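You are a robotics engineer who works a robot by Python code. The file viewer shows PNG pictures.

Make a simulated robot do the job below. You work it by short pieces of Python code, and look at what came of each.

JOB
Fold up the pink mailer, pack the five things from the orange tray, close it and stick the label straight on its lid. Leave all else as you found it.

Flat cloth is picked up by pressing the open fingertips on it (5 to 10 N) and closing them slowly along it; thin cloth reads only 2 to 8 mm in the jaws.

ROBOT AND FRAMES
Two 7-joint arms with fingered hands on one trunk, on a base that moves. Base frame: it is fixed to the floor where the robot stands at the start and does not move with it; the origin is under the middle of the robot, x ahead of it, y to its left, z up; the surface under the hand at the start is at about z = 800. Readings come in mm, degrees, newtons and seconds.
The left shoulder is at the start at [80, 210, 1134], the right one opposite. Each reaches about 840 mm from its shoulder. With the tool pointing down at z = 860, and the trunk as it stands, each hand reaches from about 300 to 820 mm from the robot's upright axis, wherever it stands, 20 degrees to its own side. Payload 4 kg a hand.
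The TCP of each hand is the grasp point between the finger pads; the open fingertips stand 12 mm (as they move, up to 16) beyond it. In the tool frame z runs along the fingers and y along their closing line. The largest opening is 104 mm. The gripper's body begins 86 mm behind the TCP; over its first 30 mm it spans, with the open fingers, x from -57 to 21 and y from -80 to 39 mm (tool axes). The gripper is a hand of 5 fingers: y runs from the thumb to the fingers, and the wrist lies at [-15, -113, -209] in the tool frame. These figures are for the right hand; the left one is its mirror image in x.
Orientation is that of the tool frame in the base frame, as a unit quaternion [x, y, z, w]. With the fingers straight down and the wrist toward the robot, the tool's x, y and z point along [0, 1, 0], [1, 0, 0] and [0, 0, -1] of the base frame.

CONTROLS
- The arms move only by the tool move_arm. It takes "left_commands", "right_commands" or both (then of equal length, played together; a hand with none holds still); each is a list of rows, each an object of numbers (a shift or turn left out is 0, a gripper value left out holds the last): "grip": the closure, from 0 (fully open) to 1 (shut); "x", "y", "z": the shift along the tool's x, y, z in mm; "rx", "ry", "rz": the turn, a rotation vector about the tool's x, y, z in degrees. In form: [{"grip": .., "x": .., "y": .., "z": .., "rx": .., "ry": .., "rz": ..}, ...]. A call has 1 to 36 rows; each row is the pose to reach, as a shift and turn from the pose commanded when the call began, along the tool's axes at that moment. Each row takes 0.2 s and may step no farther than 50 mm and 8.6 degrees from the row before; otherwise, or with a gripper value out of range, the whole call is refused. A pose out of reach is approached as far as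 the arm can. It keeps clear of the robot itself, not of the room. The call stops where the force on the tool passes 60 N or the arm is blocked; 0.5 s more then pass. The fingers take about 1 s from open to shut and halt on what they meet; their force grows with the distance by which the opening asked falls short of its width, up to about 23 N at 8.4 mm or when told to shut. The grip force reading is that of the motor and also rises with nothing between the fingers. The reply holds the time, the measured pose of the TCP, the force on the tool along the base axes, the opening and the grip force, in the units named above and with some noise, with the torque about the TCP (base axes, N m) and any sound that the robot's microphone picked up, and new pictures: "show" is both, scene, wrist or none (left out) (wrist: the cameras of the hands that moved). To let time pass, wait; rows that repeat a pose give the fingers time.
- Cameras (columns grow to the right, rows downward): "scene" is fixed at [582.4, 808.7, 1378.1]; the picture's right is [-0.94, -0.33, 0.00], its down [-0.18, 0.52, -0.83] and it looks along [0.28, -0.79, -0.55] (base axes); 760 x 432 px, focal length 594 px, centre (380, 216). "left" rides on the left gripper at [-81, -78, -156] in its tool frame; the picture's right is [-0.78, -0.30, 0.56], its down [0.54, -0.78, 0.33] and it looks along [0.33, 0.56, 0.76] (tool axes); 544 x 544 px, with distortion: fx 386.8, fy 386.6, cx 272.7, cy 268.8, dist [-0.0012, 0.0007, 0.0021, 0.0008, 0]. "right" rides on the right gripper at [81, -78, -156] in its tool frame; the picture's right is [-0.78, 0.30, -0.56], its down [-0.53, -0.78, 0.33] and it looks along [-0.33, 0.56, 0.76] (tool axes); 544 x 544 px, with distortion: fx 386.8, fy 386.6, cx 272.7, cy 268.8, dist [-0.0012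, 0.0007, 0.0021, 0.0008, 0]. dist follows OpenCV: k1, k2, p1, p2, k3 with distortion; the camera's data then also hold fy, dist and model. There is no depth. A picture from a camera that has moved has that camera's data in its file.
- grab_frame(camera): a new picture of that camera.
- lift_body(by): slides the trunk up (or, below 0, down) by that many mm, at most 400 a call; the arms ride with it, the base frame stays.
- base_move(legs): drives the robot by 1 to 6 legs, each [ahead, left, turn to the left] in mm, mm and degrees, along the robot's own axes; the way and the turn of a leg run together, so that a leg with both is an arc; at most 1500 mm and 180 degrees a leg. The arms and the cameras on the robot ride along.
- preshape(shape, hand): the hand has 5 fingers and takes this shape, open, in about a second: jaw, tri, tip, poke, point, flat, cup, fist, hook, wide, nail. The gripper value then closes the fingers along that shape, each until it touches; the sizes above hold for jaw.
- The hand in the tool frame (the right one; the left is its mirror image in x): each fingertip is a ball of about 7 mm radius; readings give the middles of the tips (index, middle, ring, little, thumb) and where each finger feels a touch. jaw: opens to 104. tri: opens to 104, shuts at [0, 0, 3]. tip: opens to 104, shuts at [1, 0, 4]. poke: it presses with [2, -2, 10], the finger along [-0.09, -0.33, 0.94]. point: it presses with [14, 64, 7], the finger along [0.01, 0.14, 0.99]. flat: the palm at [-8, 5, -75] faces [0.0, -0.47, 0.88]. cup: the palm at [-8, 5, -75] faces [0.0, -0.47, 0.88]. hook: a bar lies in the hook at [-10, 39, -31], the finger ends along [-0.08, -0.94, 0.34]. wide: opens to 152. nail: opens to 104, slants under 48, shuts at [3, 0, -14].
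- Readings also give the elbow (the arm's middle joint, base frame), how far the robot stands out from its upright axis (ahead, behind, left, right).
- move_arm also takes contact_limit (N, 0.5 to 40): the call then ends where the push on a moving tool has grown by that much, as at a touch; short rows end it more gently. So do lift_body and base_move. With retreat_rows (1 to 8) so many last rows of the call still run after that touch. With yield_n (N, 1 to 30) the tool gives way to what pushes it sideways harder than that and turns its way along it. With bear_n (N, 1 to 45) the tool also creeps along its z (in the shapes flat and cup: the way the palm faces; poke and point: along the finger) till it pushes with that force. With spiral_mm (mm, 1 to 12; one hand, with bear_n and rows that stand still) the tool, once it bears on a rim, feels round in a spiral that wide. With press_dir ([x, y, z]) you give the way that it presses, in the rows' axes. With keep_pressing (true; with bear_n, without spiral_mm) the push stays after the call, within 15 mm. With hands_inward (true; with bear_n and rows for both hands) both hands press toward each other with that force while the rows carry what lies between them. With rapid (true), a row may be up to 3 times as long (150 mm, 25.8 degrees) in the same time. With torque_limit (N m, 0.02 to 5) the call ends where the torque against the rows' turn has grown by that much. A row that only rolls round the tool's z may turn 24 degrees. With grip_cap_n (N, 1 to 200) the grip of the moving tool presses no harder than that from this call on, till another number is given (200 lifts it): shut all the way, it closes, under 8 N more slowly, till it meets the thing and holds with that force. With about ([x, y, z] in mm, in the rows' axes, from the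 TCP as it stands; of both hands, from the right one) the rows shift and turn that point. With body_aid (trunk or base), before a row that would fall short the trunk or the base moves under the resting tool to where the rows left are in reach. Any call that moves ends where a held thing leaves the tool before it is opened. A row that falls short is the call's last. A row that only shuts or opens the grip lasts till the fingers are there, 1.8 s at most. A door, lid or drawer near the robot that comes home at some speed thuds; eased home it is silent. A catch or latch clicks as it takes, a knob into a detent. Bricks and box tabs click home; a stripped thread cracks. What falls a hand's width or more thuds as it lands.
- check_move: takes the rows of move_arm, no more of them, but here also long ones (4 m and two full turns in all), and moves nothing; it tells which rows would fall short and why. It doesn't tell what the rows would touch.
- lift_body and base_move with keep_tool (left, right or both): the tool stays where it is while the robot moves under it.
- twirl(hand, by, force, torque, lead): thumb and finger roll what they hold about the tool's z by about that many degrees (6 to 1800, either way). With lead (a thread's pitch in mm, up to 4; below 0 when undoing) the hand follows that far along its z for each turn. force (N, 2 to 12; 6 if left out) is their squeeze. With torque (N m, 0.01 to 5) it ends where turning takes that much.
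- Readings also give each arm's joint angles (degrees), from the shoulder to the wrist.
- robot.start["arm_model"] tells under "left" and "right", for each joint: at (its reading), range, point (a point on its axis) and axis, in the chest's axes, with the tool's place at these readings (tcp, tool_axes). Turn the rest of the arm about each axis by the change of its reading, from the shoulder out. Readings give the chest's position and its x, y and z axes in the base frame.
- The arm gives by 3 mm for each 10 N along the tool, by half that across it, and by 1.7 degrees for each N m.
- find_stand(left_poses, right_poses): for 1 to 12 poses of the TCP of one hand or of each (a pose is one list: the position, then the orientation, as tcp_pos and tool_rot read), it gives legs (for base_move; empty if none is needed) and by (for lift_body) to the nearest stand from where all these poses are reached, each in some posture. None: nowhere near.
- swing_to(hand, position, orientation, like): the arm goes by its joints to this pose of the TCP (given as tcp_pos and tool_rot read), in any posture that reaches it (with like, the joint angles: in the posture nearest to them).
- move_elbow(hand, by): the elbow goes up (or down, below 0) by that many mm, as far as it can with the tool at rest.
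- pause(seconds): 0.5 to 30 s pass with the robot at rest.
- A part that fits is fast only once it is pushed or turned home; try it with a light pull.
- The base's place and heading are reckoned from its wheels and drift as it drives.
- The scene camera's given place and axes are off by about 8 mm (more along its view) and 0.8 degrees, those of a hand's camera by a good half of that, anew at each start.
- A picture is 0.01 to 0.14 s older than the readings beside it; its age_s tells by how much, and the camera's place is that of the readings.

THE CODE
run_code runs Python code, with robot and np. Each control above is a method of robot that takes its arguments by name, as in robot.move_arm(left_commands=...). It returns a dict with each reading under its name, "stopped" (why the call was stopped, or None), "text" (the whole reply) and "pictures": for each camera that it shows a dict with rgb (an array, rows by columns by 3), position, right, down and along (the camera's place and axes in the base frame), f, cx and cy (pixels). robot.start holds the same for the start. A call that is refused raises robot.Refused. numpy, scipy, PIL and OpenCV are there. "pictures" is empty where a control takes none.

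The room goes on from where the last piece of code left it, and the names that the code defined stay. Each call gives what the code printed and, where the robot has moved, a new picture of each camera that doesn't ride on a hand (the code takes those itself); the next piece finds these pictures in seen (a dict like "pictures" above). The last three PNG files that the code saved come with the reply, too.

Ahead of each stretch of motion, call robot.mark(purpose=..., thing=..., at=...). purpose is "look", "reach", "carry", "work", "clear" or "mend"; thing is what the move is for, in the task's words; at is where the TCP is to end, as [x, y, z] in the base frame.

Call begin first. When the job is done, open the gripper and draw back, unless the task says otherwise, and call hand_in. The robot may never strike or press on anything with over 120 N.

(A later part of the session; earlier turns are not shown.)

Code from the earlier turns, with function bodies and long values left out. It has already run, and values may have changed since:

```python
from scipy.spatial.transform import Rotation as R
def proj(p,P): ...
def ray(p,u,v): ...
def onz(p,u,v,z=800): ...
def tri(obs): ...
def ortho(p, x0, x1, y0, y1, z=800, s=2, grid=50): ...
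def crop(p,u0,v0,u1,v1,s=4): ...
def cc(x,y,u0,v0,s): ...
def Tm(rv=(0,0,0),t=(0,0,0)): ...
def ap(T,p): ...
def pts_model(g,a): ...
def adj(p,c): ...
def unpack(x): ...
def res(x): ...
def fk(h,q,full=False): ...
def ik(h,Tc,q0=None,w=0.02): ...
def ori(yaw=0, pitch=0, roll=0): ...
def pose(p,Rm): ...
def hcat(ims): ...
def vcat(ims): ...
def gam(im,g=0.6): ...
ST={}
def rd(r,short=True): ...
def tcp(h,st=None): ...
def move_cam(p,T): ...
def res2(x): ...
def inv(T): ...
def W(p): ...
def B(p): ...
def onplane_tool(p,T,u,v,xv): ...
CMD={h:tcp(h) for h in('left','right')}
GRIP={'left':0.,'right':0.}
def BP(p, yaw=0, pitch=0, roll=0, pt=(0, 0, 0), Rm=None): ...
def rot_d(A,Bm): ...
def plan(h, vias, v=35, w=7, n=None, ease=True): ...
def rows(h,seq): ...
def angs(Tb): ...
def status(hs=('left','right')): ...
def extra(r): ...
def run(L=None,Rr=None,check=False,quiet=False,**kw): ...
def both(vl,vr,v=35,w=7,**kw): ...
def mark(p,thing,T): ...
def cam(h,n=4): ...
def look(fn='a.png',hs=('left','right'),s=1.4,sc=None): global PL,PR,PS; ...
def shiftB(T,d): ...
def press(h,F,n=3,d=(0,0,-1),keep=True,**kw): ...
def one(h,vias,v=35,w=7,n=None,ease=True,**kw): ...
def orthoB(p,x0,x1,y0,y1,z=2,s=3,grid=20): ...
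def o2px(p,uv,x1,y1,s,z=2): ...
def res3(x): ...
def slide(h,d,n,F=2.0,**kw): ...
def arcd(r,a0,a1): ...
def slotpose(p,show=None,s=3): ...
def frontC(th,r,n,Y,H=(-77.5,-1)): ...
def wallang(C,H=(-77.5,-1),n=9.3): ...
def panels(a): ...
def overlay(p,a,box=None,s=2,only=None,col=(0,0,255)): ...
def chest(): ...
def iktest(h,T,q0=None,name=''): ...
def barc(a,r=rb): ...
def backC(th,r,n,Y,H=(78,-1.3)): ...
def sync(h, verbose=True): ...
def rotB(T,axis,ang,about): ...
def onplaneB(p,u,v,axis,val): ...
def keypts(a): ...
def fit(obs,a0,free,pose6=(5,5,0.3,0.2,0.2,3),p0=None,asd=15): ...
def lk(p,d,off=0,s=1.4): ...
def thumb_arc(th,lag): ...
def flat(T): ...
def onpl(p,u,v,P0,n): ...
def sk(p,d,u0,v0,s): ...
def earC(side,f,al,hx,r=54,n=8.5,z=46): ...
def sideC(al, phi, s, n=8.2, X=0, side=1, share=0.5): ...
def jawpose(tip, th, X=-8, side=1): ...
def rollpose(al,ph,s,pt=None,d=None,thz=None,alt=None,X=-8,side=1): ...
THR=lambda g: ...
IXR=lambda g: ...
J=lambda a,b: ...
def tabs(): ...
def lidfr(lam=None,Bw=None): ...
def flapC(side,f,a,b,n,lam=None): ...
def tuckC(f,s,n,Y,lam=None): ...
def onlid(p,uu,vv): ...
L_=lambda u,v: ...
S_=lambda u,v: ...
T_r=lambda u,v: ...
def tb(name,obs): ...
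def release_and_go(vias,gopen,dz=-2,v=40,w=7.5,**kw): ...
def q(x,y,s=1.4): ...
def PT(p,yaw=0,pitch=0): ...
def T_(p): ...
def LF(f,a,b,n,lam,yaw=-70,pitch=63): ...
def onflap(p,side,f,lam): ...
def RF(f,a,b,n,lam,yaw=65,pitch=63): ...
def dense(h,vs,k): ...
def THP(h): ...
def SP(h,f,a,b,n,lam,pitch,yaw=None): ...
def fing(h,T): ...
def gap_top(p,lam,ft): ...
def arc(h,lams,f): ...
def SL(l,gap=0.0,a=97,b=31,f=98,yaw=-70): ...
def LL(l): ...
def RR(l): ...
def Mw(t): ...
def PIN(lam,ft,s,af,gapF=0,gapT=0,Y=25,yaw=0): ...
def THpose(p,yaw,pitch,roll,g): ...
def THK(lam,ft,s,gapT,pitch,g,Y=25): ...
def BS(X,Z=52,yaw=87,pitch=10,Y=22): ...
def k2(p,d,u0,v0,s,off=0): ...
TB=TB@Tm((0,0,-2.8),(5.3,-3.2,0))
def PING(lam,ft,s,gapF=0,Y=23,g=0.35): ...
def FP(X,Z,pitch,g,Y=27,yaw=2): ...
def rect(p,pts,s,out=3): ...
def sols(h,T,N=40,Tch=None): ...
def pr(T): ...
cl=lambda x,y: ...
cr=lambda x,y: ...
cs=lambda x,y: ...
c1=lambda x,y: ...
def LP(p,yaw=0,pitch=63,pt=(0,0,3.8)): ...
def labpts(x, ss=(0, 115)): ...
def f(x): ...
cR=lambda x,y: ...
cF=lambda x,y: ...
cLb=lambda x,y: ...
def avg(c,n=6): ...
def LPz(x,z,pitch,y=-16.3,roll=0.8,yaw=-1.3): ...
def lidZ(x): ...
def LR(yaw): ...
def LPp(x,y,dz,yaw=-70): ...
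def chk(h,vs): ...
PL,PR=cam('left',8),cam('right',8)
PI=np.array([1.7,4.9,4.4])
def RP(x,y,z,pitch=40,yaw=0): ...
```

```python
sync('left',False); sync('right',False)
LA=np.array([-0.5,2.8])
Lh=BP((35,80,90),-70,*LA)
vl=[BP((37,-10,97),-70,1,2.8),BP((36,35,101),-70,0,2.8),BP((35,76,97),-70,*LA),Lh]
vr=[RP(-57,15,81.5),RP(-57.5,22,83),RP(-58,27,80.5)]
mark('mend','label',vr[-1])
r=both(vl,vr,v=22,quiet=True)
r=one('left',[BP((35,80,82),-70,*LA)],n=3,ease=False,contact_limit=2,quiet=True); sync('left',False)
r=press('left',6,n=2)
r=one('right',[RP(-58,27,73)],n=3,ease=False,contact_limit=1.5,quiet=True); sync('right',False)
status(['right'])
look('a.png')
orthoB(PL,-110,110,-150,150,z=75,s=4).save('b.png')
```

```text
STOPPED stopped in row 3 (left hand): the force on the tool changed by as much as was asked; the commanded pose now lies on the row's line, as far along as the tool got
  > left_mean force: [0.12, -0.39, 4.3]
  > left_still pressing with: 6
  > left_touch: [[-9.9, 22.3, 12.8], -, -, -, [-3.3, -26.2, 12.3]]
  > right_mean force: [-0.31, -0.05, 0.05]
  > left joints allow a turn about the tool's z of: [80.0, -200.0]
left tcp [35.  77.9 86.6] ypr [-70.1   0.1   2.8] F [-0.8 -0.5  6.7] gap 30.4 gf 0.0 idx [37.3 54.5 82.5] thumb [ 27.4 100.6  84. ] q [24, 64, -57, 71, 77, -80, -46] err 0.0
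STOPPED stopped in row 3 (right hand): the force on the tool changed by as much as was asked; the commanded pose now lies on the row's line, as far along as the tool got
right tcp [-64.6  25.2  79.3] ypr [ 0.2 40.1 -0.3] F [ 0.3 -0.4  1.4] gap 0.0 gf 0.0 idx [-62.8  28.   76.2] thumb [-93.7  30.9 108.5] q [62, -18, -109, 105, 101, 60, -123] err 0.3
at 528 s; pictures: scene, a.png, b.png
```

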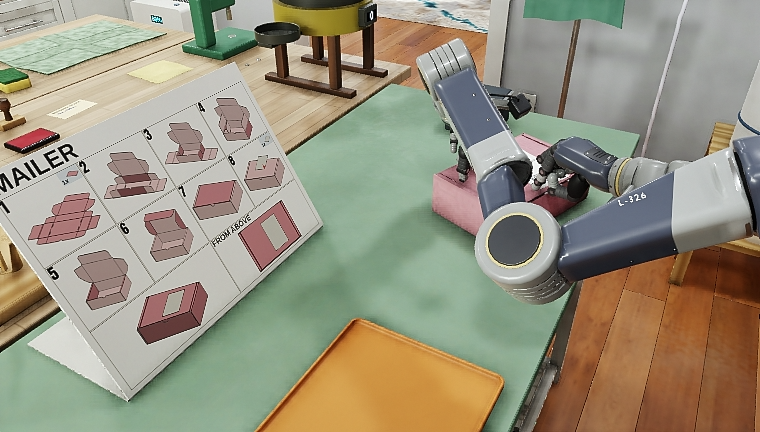

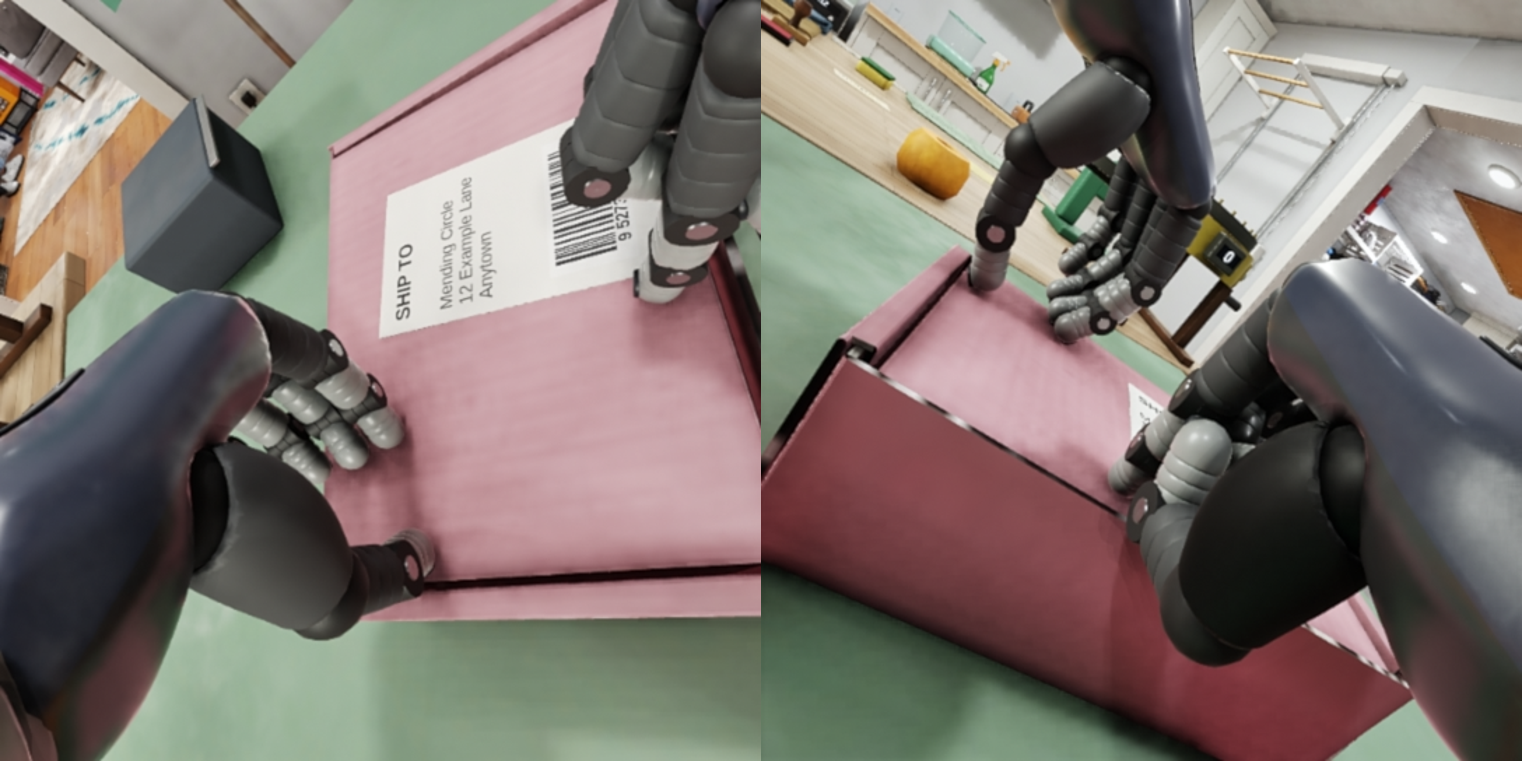

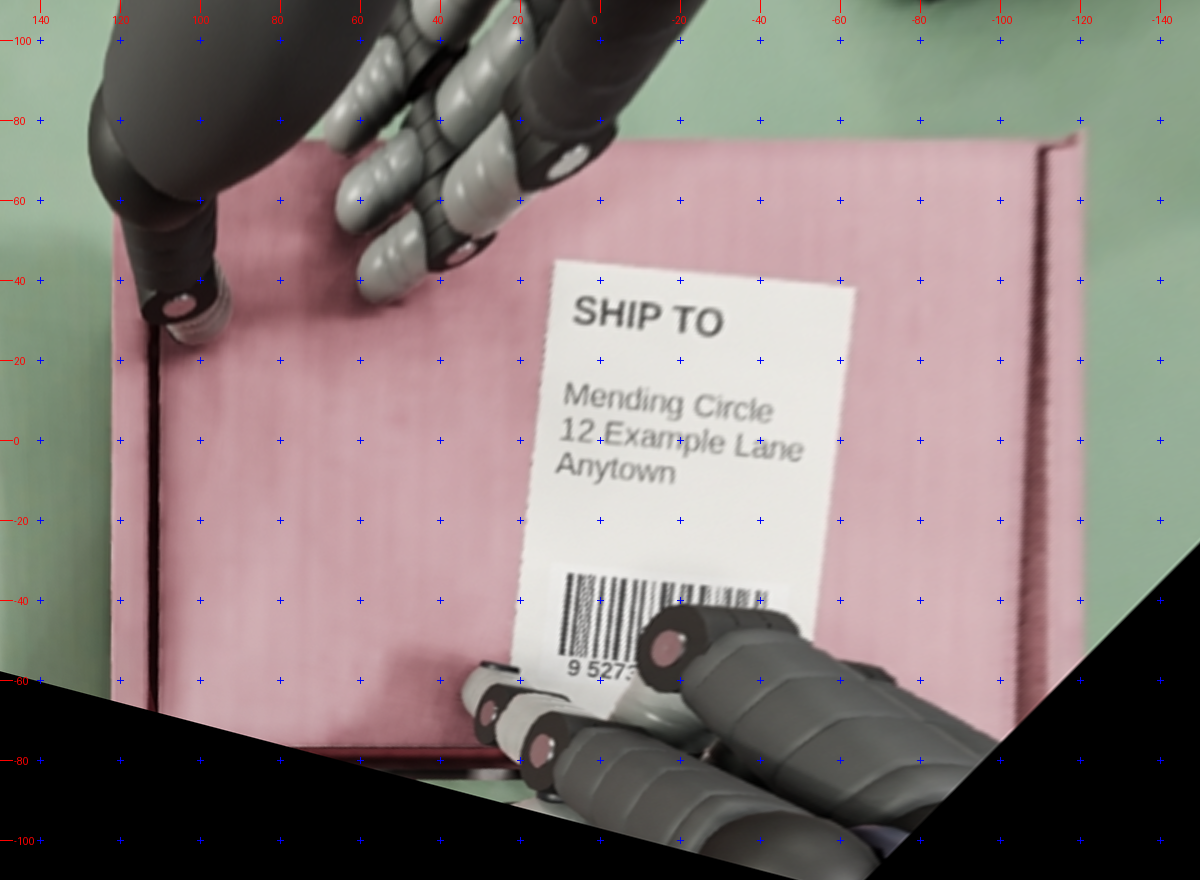

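```python
r=slide('right',(3,-14,0),6,F=3,keep_pressing=True)
status(['left'])
look('a.png')
orthoB(PL,-110,110,-150,150,z=75,s=4).save('b.png')
```

```text
> left_still pressing with: 6
  > left_touch: [[-9.8, 23.5, 11.3], -, -, -, -]
  > right_still pressing with: 3
  > right_touch: [[1.8, -4.2, 5.3], -, -, -, -]
  > right joints allow a turn about the tool's z of: [270.0, -50.0]
right tcp [-62.   12.2  78.2] ypr [ 0.3 40.3 -0.1] F [0.5 2.3 5.1] gap 0.0 gf 0.0 idx [-60.3  14.2  75.6] thumb [-91.2  17.8 107.4] q [59, -15, -107, 107, 104, 60, -123] err 0.0
left tcp [34.9 77.7 86.6] ypr [-70.2   0.2   2.8] F [ 0.1 -0.5  6.2] gap 33.2 gf 0.1 idx [37.2 54.3 82.5] thumb [ 26.7 100.8  84. ] q [24, 64, -57, 70, 77, -80, -46] err 0.2
at 529 s; pictures: scene, a.png, b.png
```

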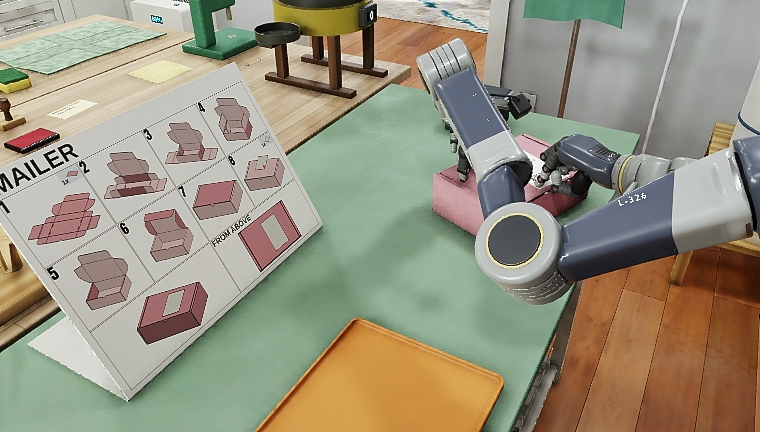

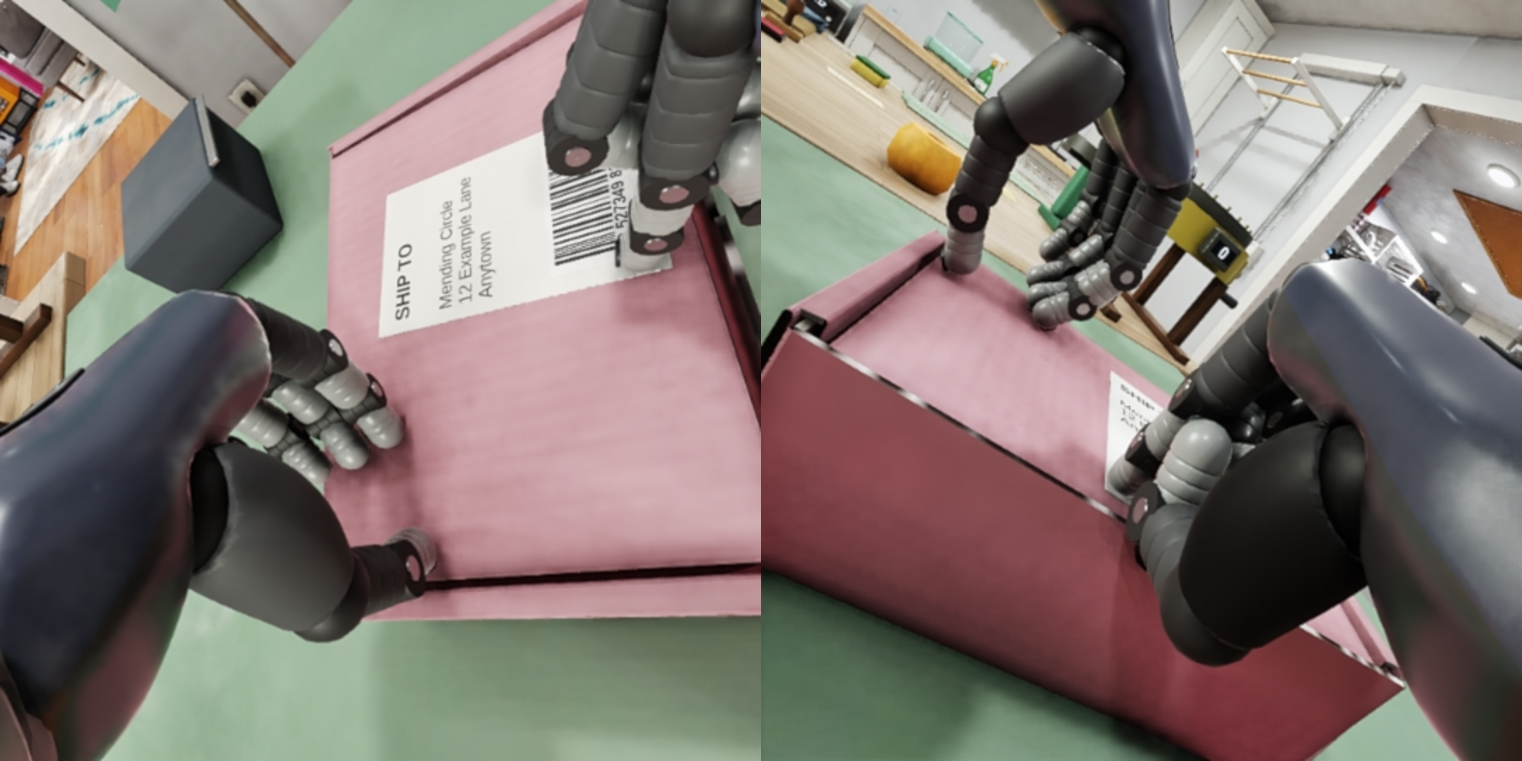

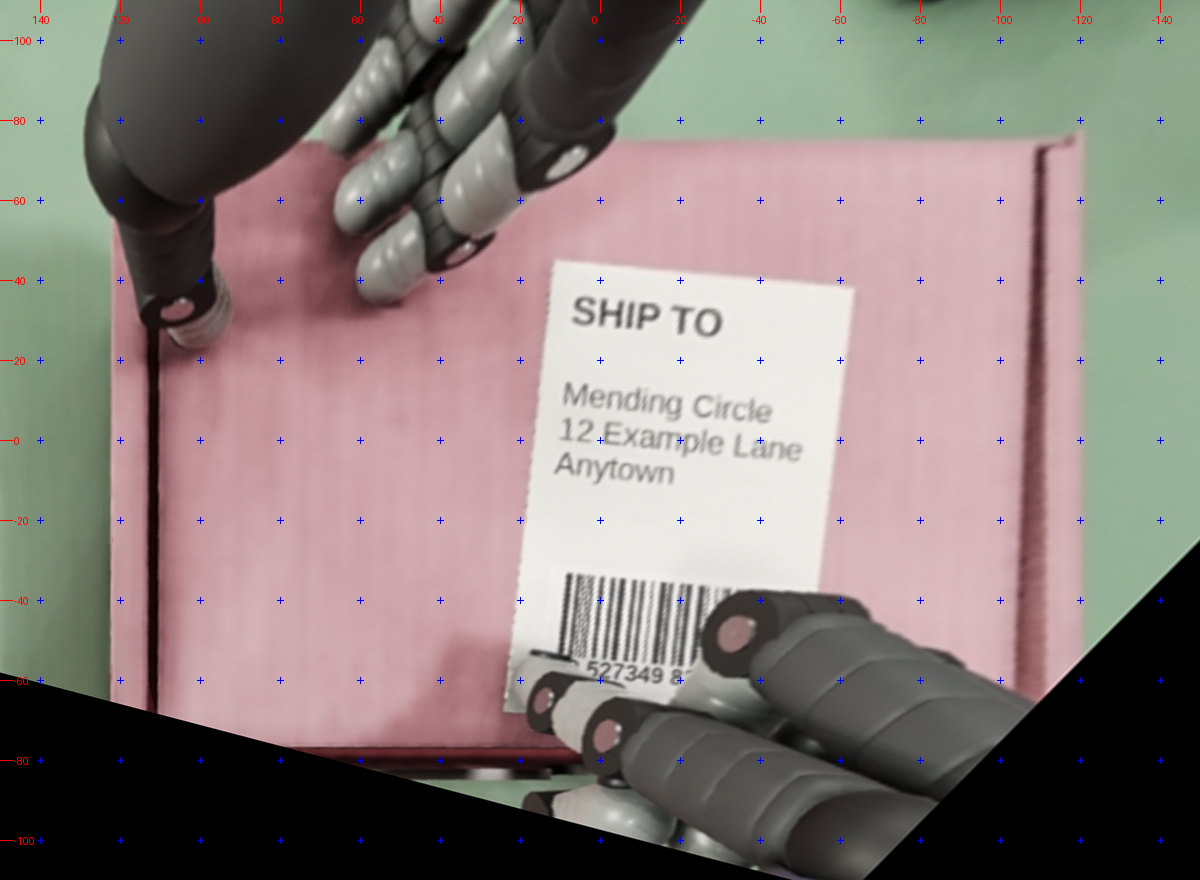

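```python
sync('right')
c0=np.array([-15,-20.5]); th=np.radians(-5.6); Rl=np.array([[np.cos(th),-np.sin(th)],[np.sin(th),np.cos(th)]])
p0=B(ap(CMD['right'],[PI])[0]); print(p0)
loc=[(-30,26),(10,26),(42,25),(50,13),(42,1),(0,0),(-38,-1),(-45,-13),(-38,-25),(0,-26),(50,-26)]
vs=[]
for l in loc:
    xy=c0+Rl@np.array(l,float)
    vs.append(shiftB(CMD['right'],(xy[0]+1.5-p0[0],xy[1]-p0[1],0.042*(xy[0]+1.5-p0[0]))))
seq=plan('right',vs,v=14,w=7); print(len(seq))
rc=run(None,seq,check=True)
if 'every row is in reach' in rc['text']:
    mark('work','label',vs[-1])
    dt=CMD['right'][:3,:3].T@np.array([0,0,-1.])
    r=run(None,seq,bear_n=6,press_dir=dt.tolist())
    status(['left'])
    look('a.png')
    orthoB(PL,-110,110,-150,150,z=75,s=4).save('b.png')
```

```text
sync right cmd-measured [ 0.3 -1.5 -1.3] 0.28 cmd-tracked [ 0.3 -1.5 -1.3] 0.28
[-55.1  12.5  76.7]
24
CHECK 24 every row is in reach
right fingertips at the last pose, as now bent (base frame): [[654.0, -171.0, 878.0], [619.0, -163.0, 915.0], [604.0, -173.0, 919.0], [593.0, -181.0, 923.0], [630.0, -153.0, 911.0]]
  > left_still pressing with: 6
  > left_touch: [[-10.7, 22.6, 12.4], -, -, -, [-4.1, -26.5, 11.4]]
  > right_touch: [[2.2, -1.2, 7.4], -, -, -, -]
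  > right joints allow a turn about the tool's z of: [290.0, -30.0]
right tcp [ 26.  -53.9  80.1] ypr [ 0.2 40.3 -0. ] F [-2.3  0.   3.5] gap 0.0 gf 0.0 idx [ 29.  -52.7  79.3] thumb [ -3.2 -48.3 109.3] q [28, 13, -70, 108, 130, 65, -122] err 0.0
left tcp [36.5 80.3 86.2] ypr [-70.   -0.    2.9] F [1.8 1.4 7.4] gap 31.0 gf 0.0 idx [38.9 56.9 82. ] thumb [ 27.3 100.9  83. ] q [24, 64, -57, 71, 77, -80, -46] err 2.8
at 535 s; pictures: scene, a.png, b.png
```

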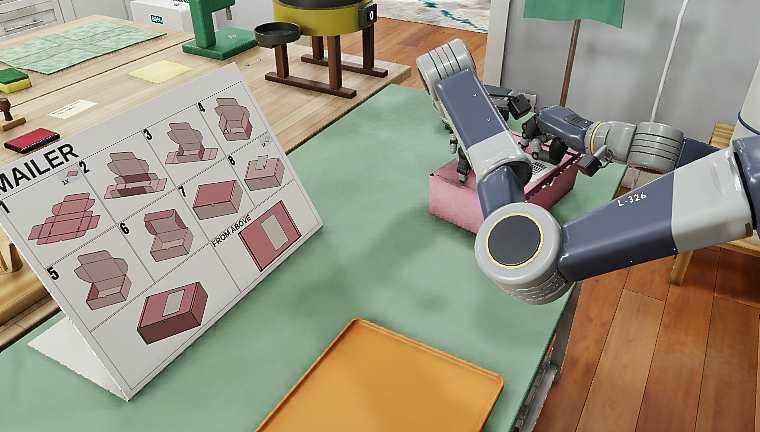

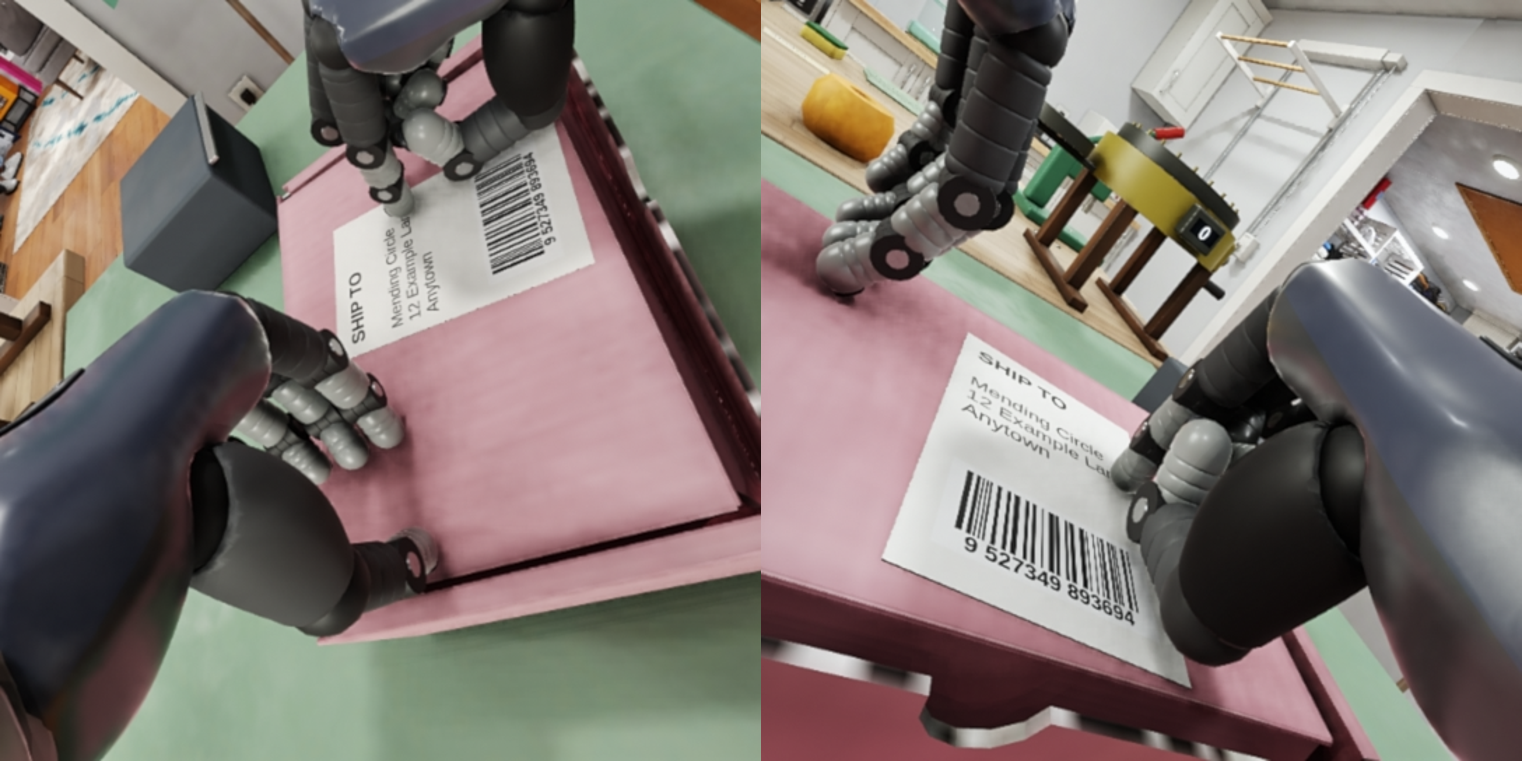

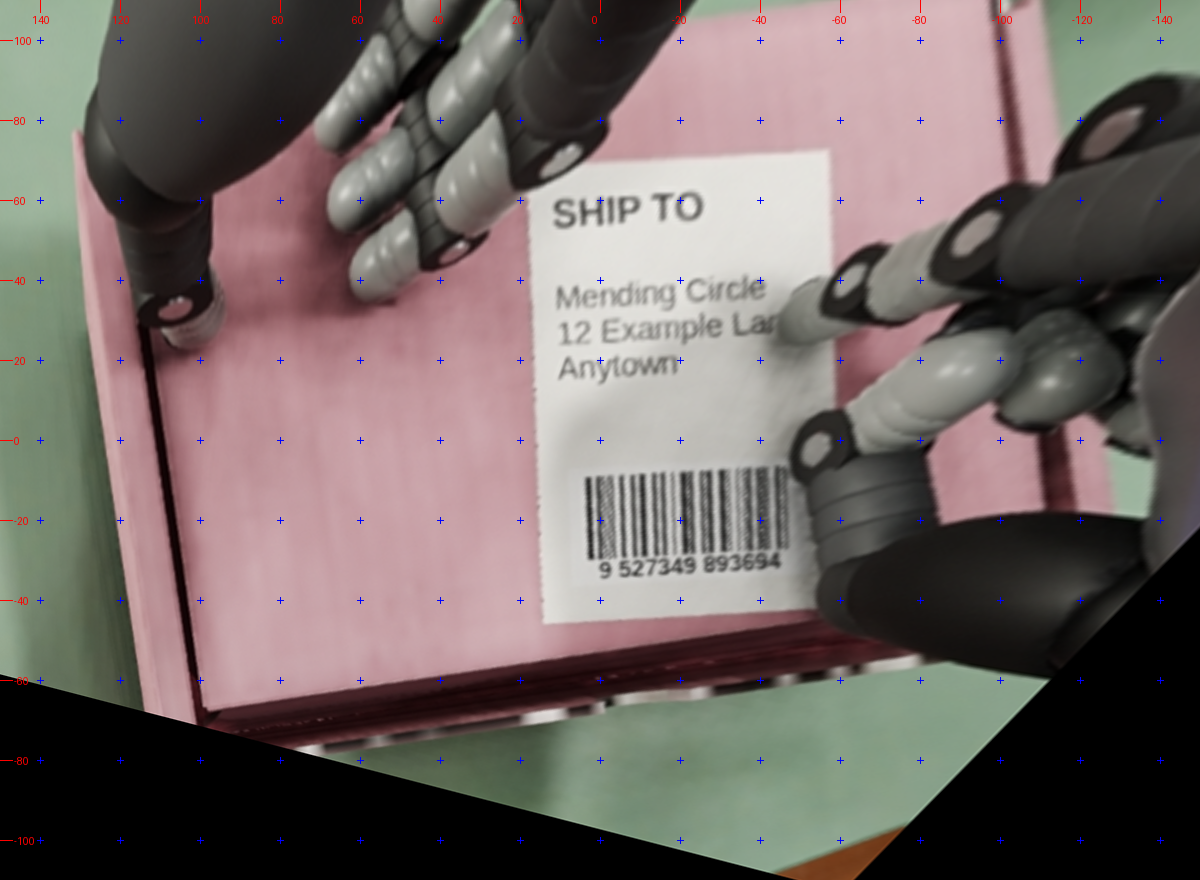

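```python
sync('left',False); sync('right',False)
vl=[(shiftB(CMD['left'],(0,0,18)),0.7),(BP((34,115,145),-70,0,1),0.45),(BP((30,185,195),-68,0,0),0.0)]
vr=[shiftB(CMD['right'],(-1,0,22)),BP((-5,-95,150),4,38),BP((-45,-190,205),10,32)]
n=max(len(plan('left',vl,26,6)),len(plan('right',vr,26,6)))
rc=run(plan('left',vl,26,6,n=n),plan('right',vr,26,6,n=n),check=True)
if 'every row is in reach' in rc['text']:
    mark('clear','pink mailer',vr[-1])
    r=both(vl,vr,v=26,w=6)
    r=rd(robot.preshape(shape='jaw',hand='right')); GRIP['right']=0.0
    status()
    look('a.png',sc=(400,40,640,260,5))
    orthoB(PL,-100,130,-150,150,z=74,s=4).save('b.png')
```

```text
CHECK 10 right hand would fall short: row 8, 9, 10 (row 8: joint 5 at its end (1 is at the shoulder); short by 22.0 mm and 2.0 degrees; another posture of the arm reaches the last pose; with body_aid the robot looks for a place from which the rows are in reach)
left fingertips at the last pose, as now bent (base frame): [[765.0, 11.0, 992.0], [782.0, 7.0, 992.0], [799.0, 5.0, 996.0], [813.0, 0.0, 1008.0], [776.0, 55.0, 993.0]]
right fingertips at the last pose, as now bent (base frame): [[524.0, -254.0, 1004.0], [491.0, -253.0, 1044.0], [479.0, -266.0, 1049.0], [470.0, -276.0, 1054.0], [500.0, -241.0, 1039.0]]
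at 535 s; pictures: scene
```

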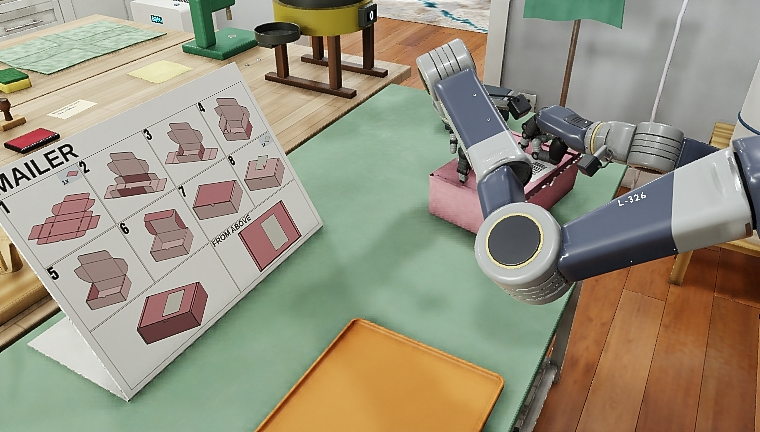

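```python
ok=None
for end,yaw,pit in (((-30,-150,215),10,42),((-30,-150,215),20,42),((-30,-120,215),10,45),((-20,-100,215),5,45),((-30,-150,215),0,50)):
    vr=[shiftB(CMD['right'],(-1,0,22)),BP(((end[0]+26)/2,(end[1]-54)/2+8,158),yaw/2,(40+pit)/2),BP(end,yaw,pit)]
    n=max(len(plan('left',vl,26,6)),len(plan('right',vr,26,6)))
    t=robot.check_move(left_commands=rows('left',plan('left',vl,26,6,n=n)),right_commands=rows('right',plan('right',vr,26,6,n=n)))['text']
    print(end,yaw,pit,t[:110])
    if 'every row is in reach' in t: ok=vr; break
if ok:
    mark('clear','pink mailer',vr[-1])
    r=both(vl,vr,v=26,w=6)
    r=rd(robot.preshape(shape='jaw',hand='right')); GRIP['right']=0.0
    status()
    look('a.png',sc=(400,40,640,260,5))
    orthoB(PL,-100,130,-150,150,z=74,s=4).save('b.png')
```

```text
(-30, -150, 215) 10 42 right hand would fall short: row 9 (row 9: joint 5 at its end (1 is at the shoulder); short by 12.0 mm and 1.0
(-30, -150, 215) 20 42 right hand would fall short: row 7, 8, 9 (row 7: joint 5 at its end (1 is at the shoulder); short by 25.0 mm a
(-30, -120, 215) 10 45 every row is in reach
left fingertips at the last pose, as now bent (base frame): [[765.0, 11.0, 992.0], [782.
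  > left joints allow a turn about the tool's z of: [50.0, -200.0]
  > right joints allow a turn about the tool's z of: [230.0, 0.0]
left tcp [ 30.8 184.1 193.7] ypr [-68.1   0.2   0. ] F [-0.  -0.1  0.5] gap 98.4 gf 0.0 idx [ 45.6 132.  190.3] thumb [  8.6 239.1 192.3] q [31, 77, -48, 64, 87, -96, -49] err 1.7
right tcp [ -29.5 -119.7  215.3] ypr [ 9.8 45.   0. ] F [-0.2 -0.6  0.4] gap 0.0 gf 0.2 idx [ -27.6 -117.5  213.7] thumb [ -61.5 -119.4  242. ] q [45, 11, -70, 139, 157, 67, -156] err 0.7
left tcp [ 30.8 183.7 193.7] ypr [-68.1   0.2   0. ] F [0.2 0.  0.3] gap 102.9 gf 0.1 idx [ 45.7 131.5 190.3] thumb [  8.6 238.7 192.3] q [31, 77, -48, 64, 87, -96, -49] err 2.0
right tcp [ -29.6 -118.   214.6] ypr [ 9.8 45.   0. ] F [ 0.2 -0.5 -0.1] gap 96.4 gf 0.0 idx [  10.3 -104.6  253.4] thumb [ -67.5 -124.7  173.4] q [45, 11, -70, 139, 156, 67, -156] err 2.1
at 538 s; pictures: scene, a.png, s.png, b.png
```

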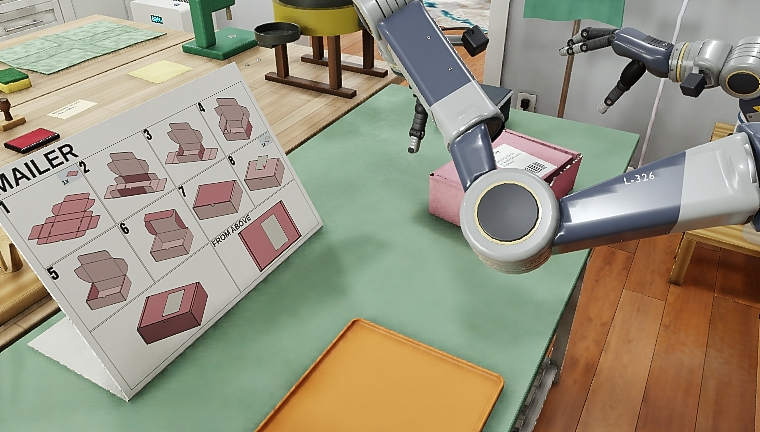

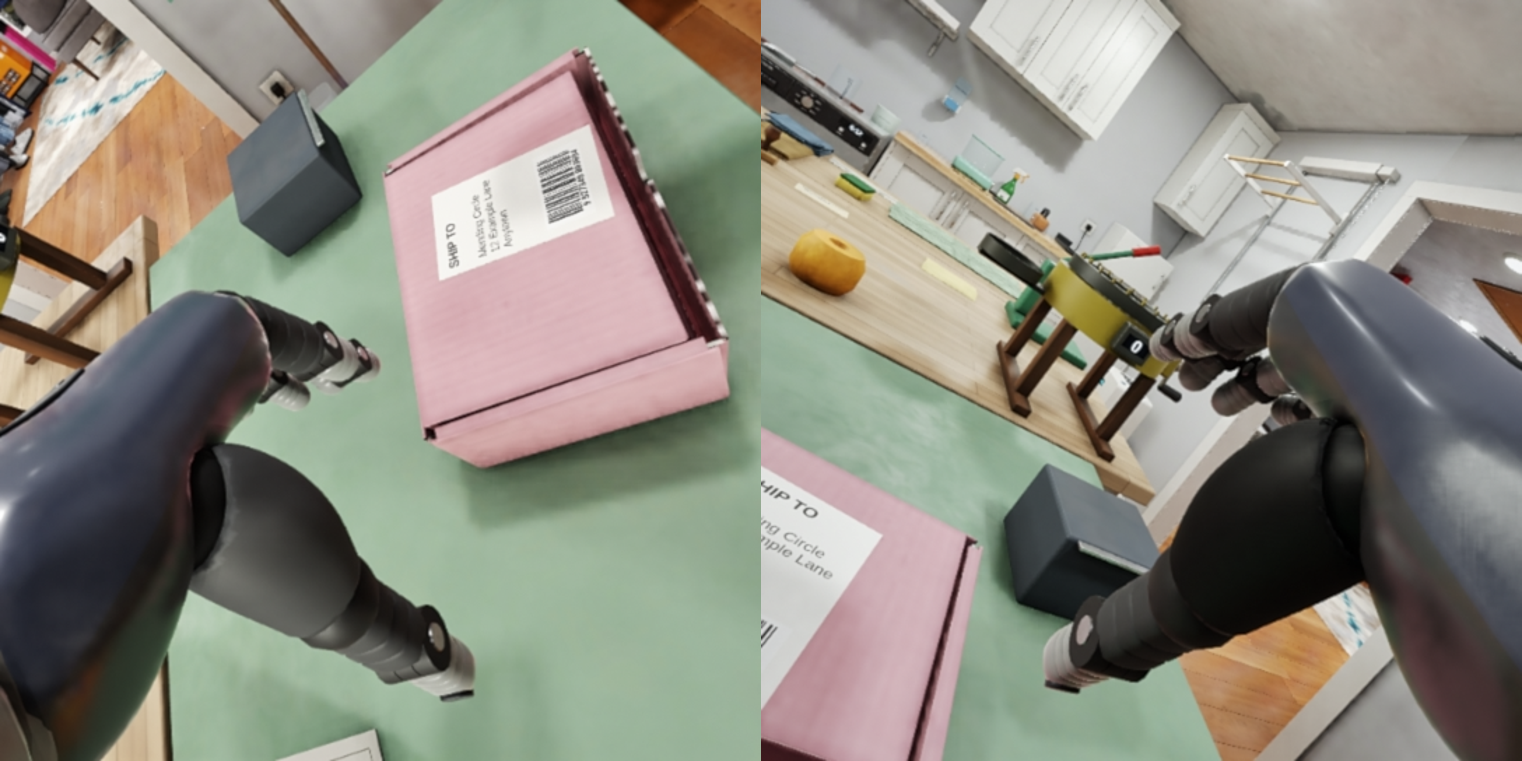

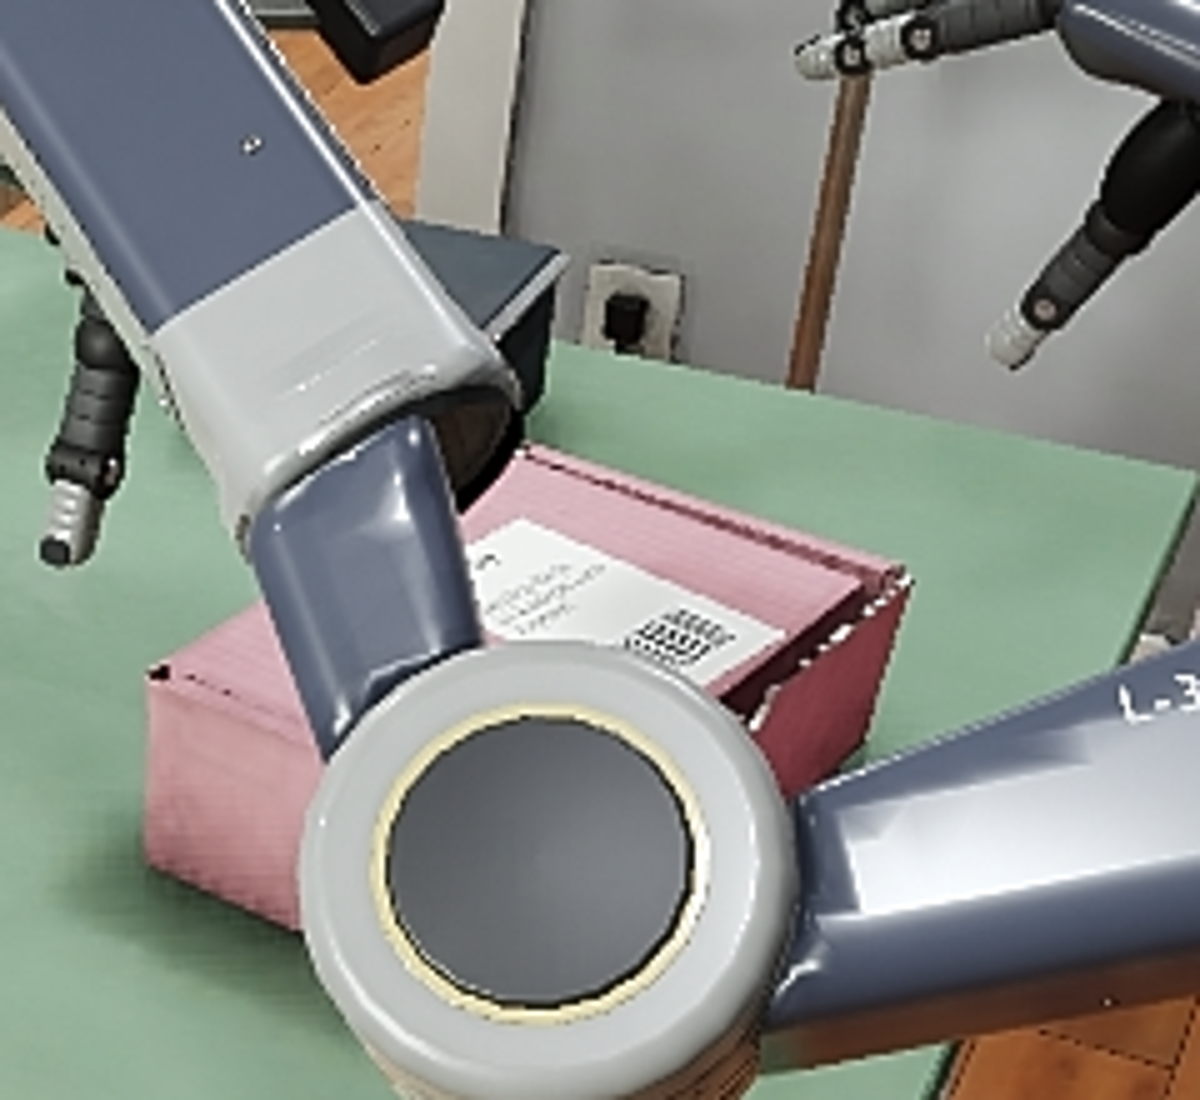

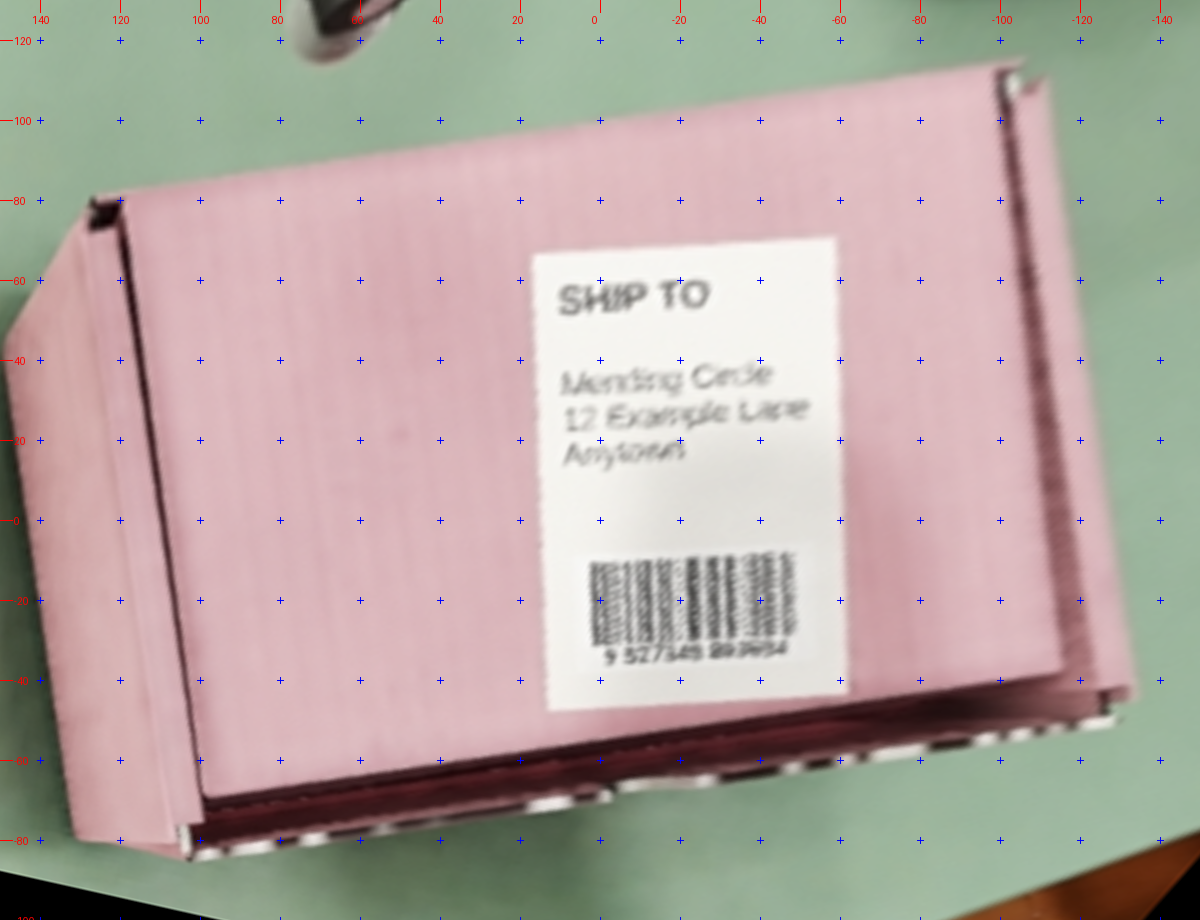

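```python
TB_old=TB.copy()
TB=TB_old@pose(np.array([15.8,0,0.]),R.from_euler('z',8.3,degrees=True).as_matrix())
PL=cam('left',8)
orthoB(PL,-110,110,-150,150,z=76,s=4).save('b.png')
status()
vl=[BP((88,85,150),-82,0,0),BP((110,25,105),-86,0,0),BP((108,12,70),-87,0,0)]
vr=[(BP((-105,-65,145),-2,45),0.5),(BP((-122,-32,82),-5,45),0.85),(BP((-119,-25,48),-6,45),0.85),(BP((-112,-25,39),-6,45),0.85)]
n=max(len(plan('left',vl,28,6)),len(plan('right',vr,28,6)))
rc=run(plan('left',vl,28,6,n=n),plan('right',vr,28,6,n=n),check=True)
chk('left',vl+[BP((80,12,68),-87,0,0)])
```

```text
left tcp [ 41.3 179.6 193.7] ypr [-76.4   0.2   0. ] F [ 0.2 -0.   0.3] gap 102.9 gf 0.1 idx [ 48.5 125.9 190.3] thumb [ 27.3 237.2 192.3] q [31, 77, -48, 64, 87, -96, -49] err 2.0
right tcp [ -62.  -110.2  214.6] ypr [ 1.5 45.   0. ] F [ 0.1 -0.5 -0.1] gap 96.4 gf 0.0 idx [ -20.6 -102.7  253.4] thumb [-100.5 -111.4  173.4] q [45, 11, -70, 139, 156, 67, -156] err 2.1
CHECK 10 every row is in reach
left fingertips at the last pose, as now bent (base frame): [[751.0, -199.0, 866.0], [765.0, -209.0, 866.0], [781.0, -215.0, 870.0], [796.0, -218.0, 889.0], [793.0, -93.0, 868.0]]
right fingertips at the last pose, as now bent (base frame): [[596.0, -117.0, 879.0], [588.0, -132.0, 877.0], [576.0, -144.0, 877.0], [557.0, -152.0, 887.0], [520.0, -84.0, 797.0]]
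every row is in reach
left fingertips at the last pose, as now bent (base frame): [[725.0, -189.0, 864.0], [739.0, -199.0, 864.0], [755.0, -204.0, 868.0], [770.0, -207.0, 887.0], [767.0, -83.0, 866.0]]
at 538 s; pictures: scene, b.png
```

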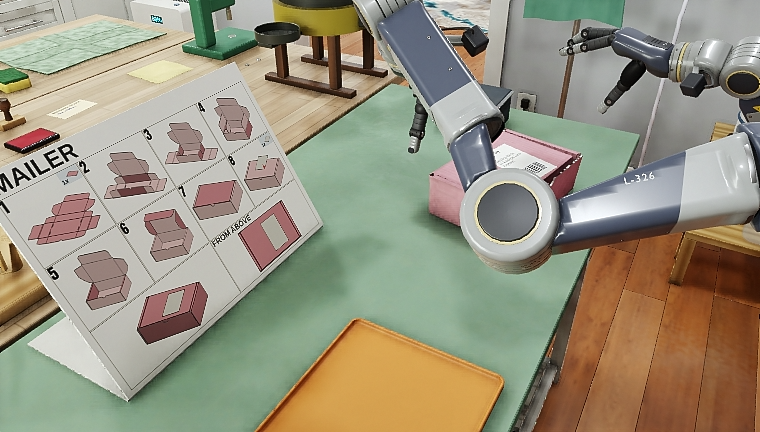

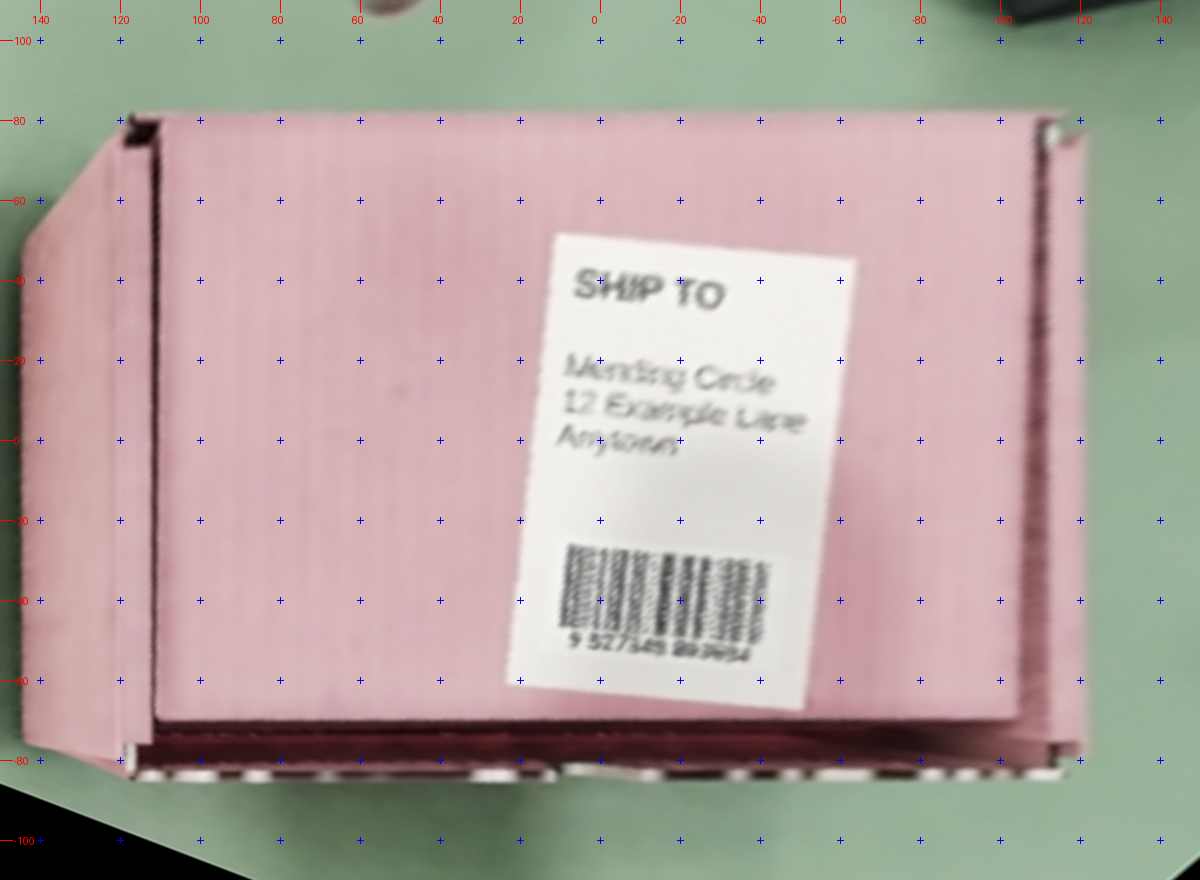

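```python
mark('mend','pink mailer',vl[-1])
r=both(vl,vr,v=28,w=6)
look('a.png')
```

```text
> left joints allow a turn about the tool's z of: [10.0, -150.0]
  > right joints allow a turn about the tool's z of: [20.0, -10.0]
left tcp [108.7  12.8  69.4] ypr [-87.   -0.1  -0.1] F [0.2 1.1 0.4] gap 102.9 gf 0.1 idx [105.8 -41.3  65.8] thumb [105.5  72.   68.3] q [-1, 77, -50, 24, 83, -80, -71] err 1.2
right tcp [-113.3  -25.    38.8] ypr [-5.8 45.1  0. ] F [ 0.   0.2 -1. ] gap 16.5 gf 0.0 idx [-101.8  -20.    46.4] thumb [-120.3  -24.2   31. ] q [21, -32, -54, 111, 79, 36, -102] err 1.3
at 540 s; pictures: scene, a.png
```

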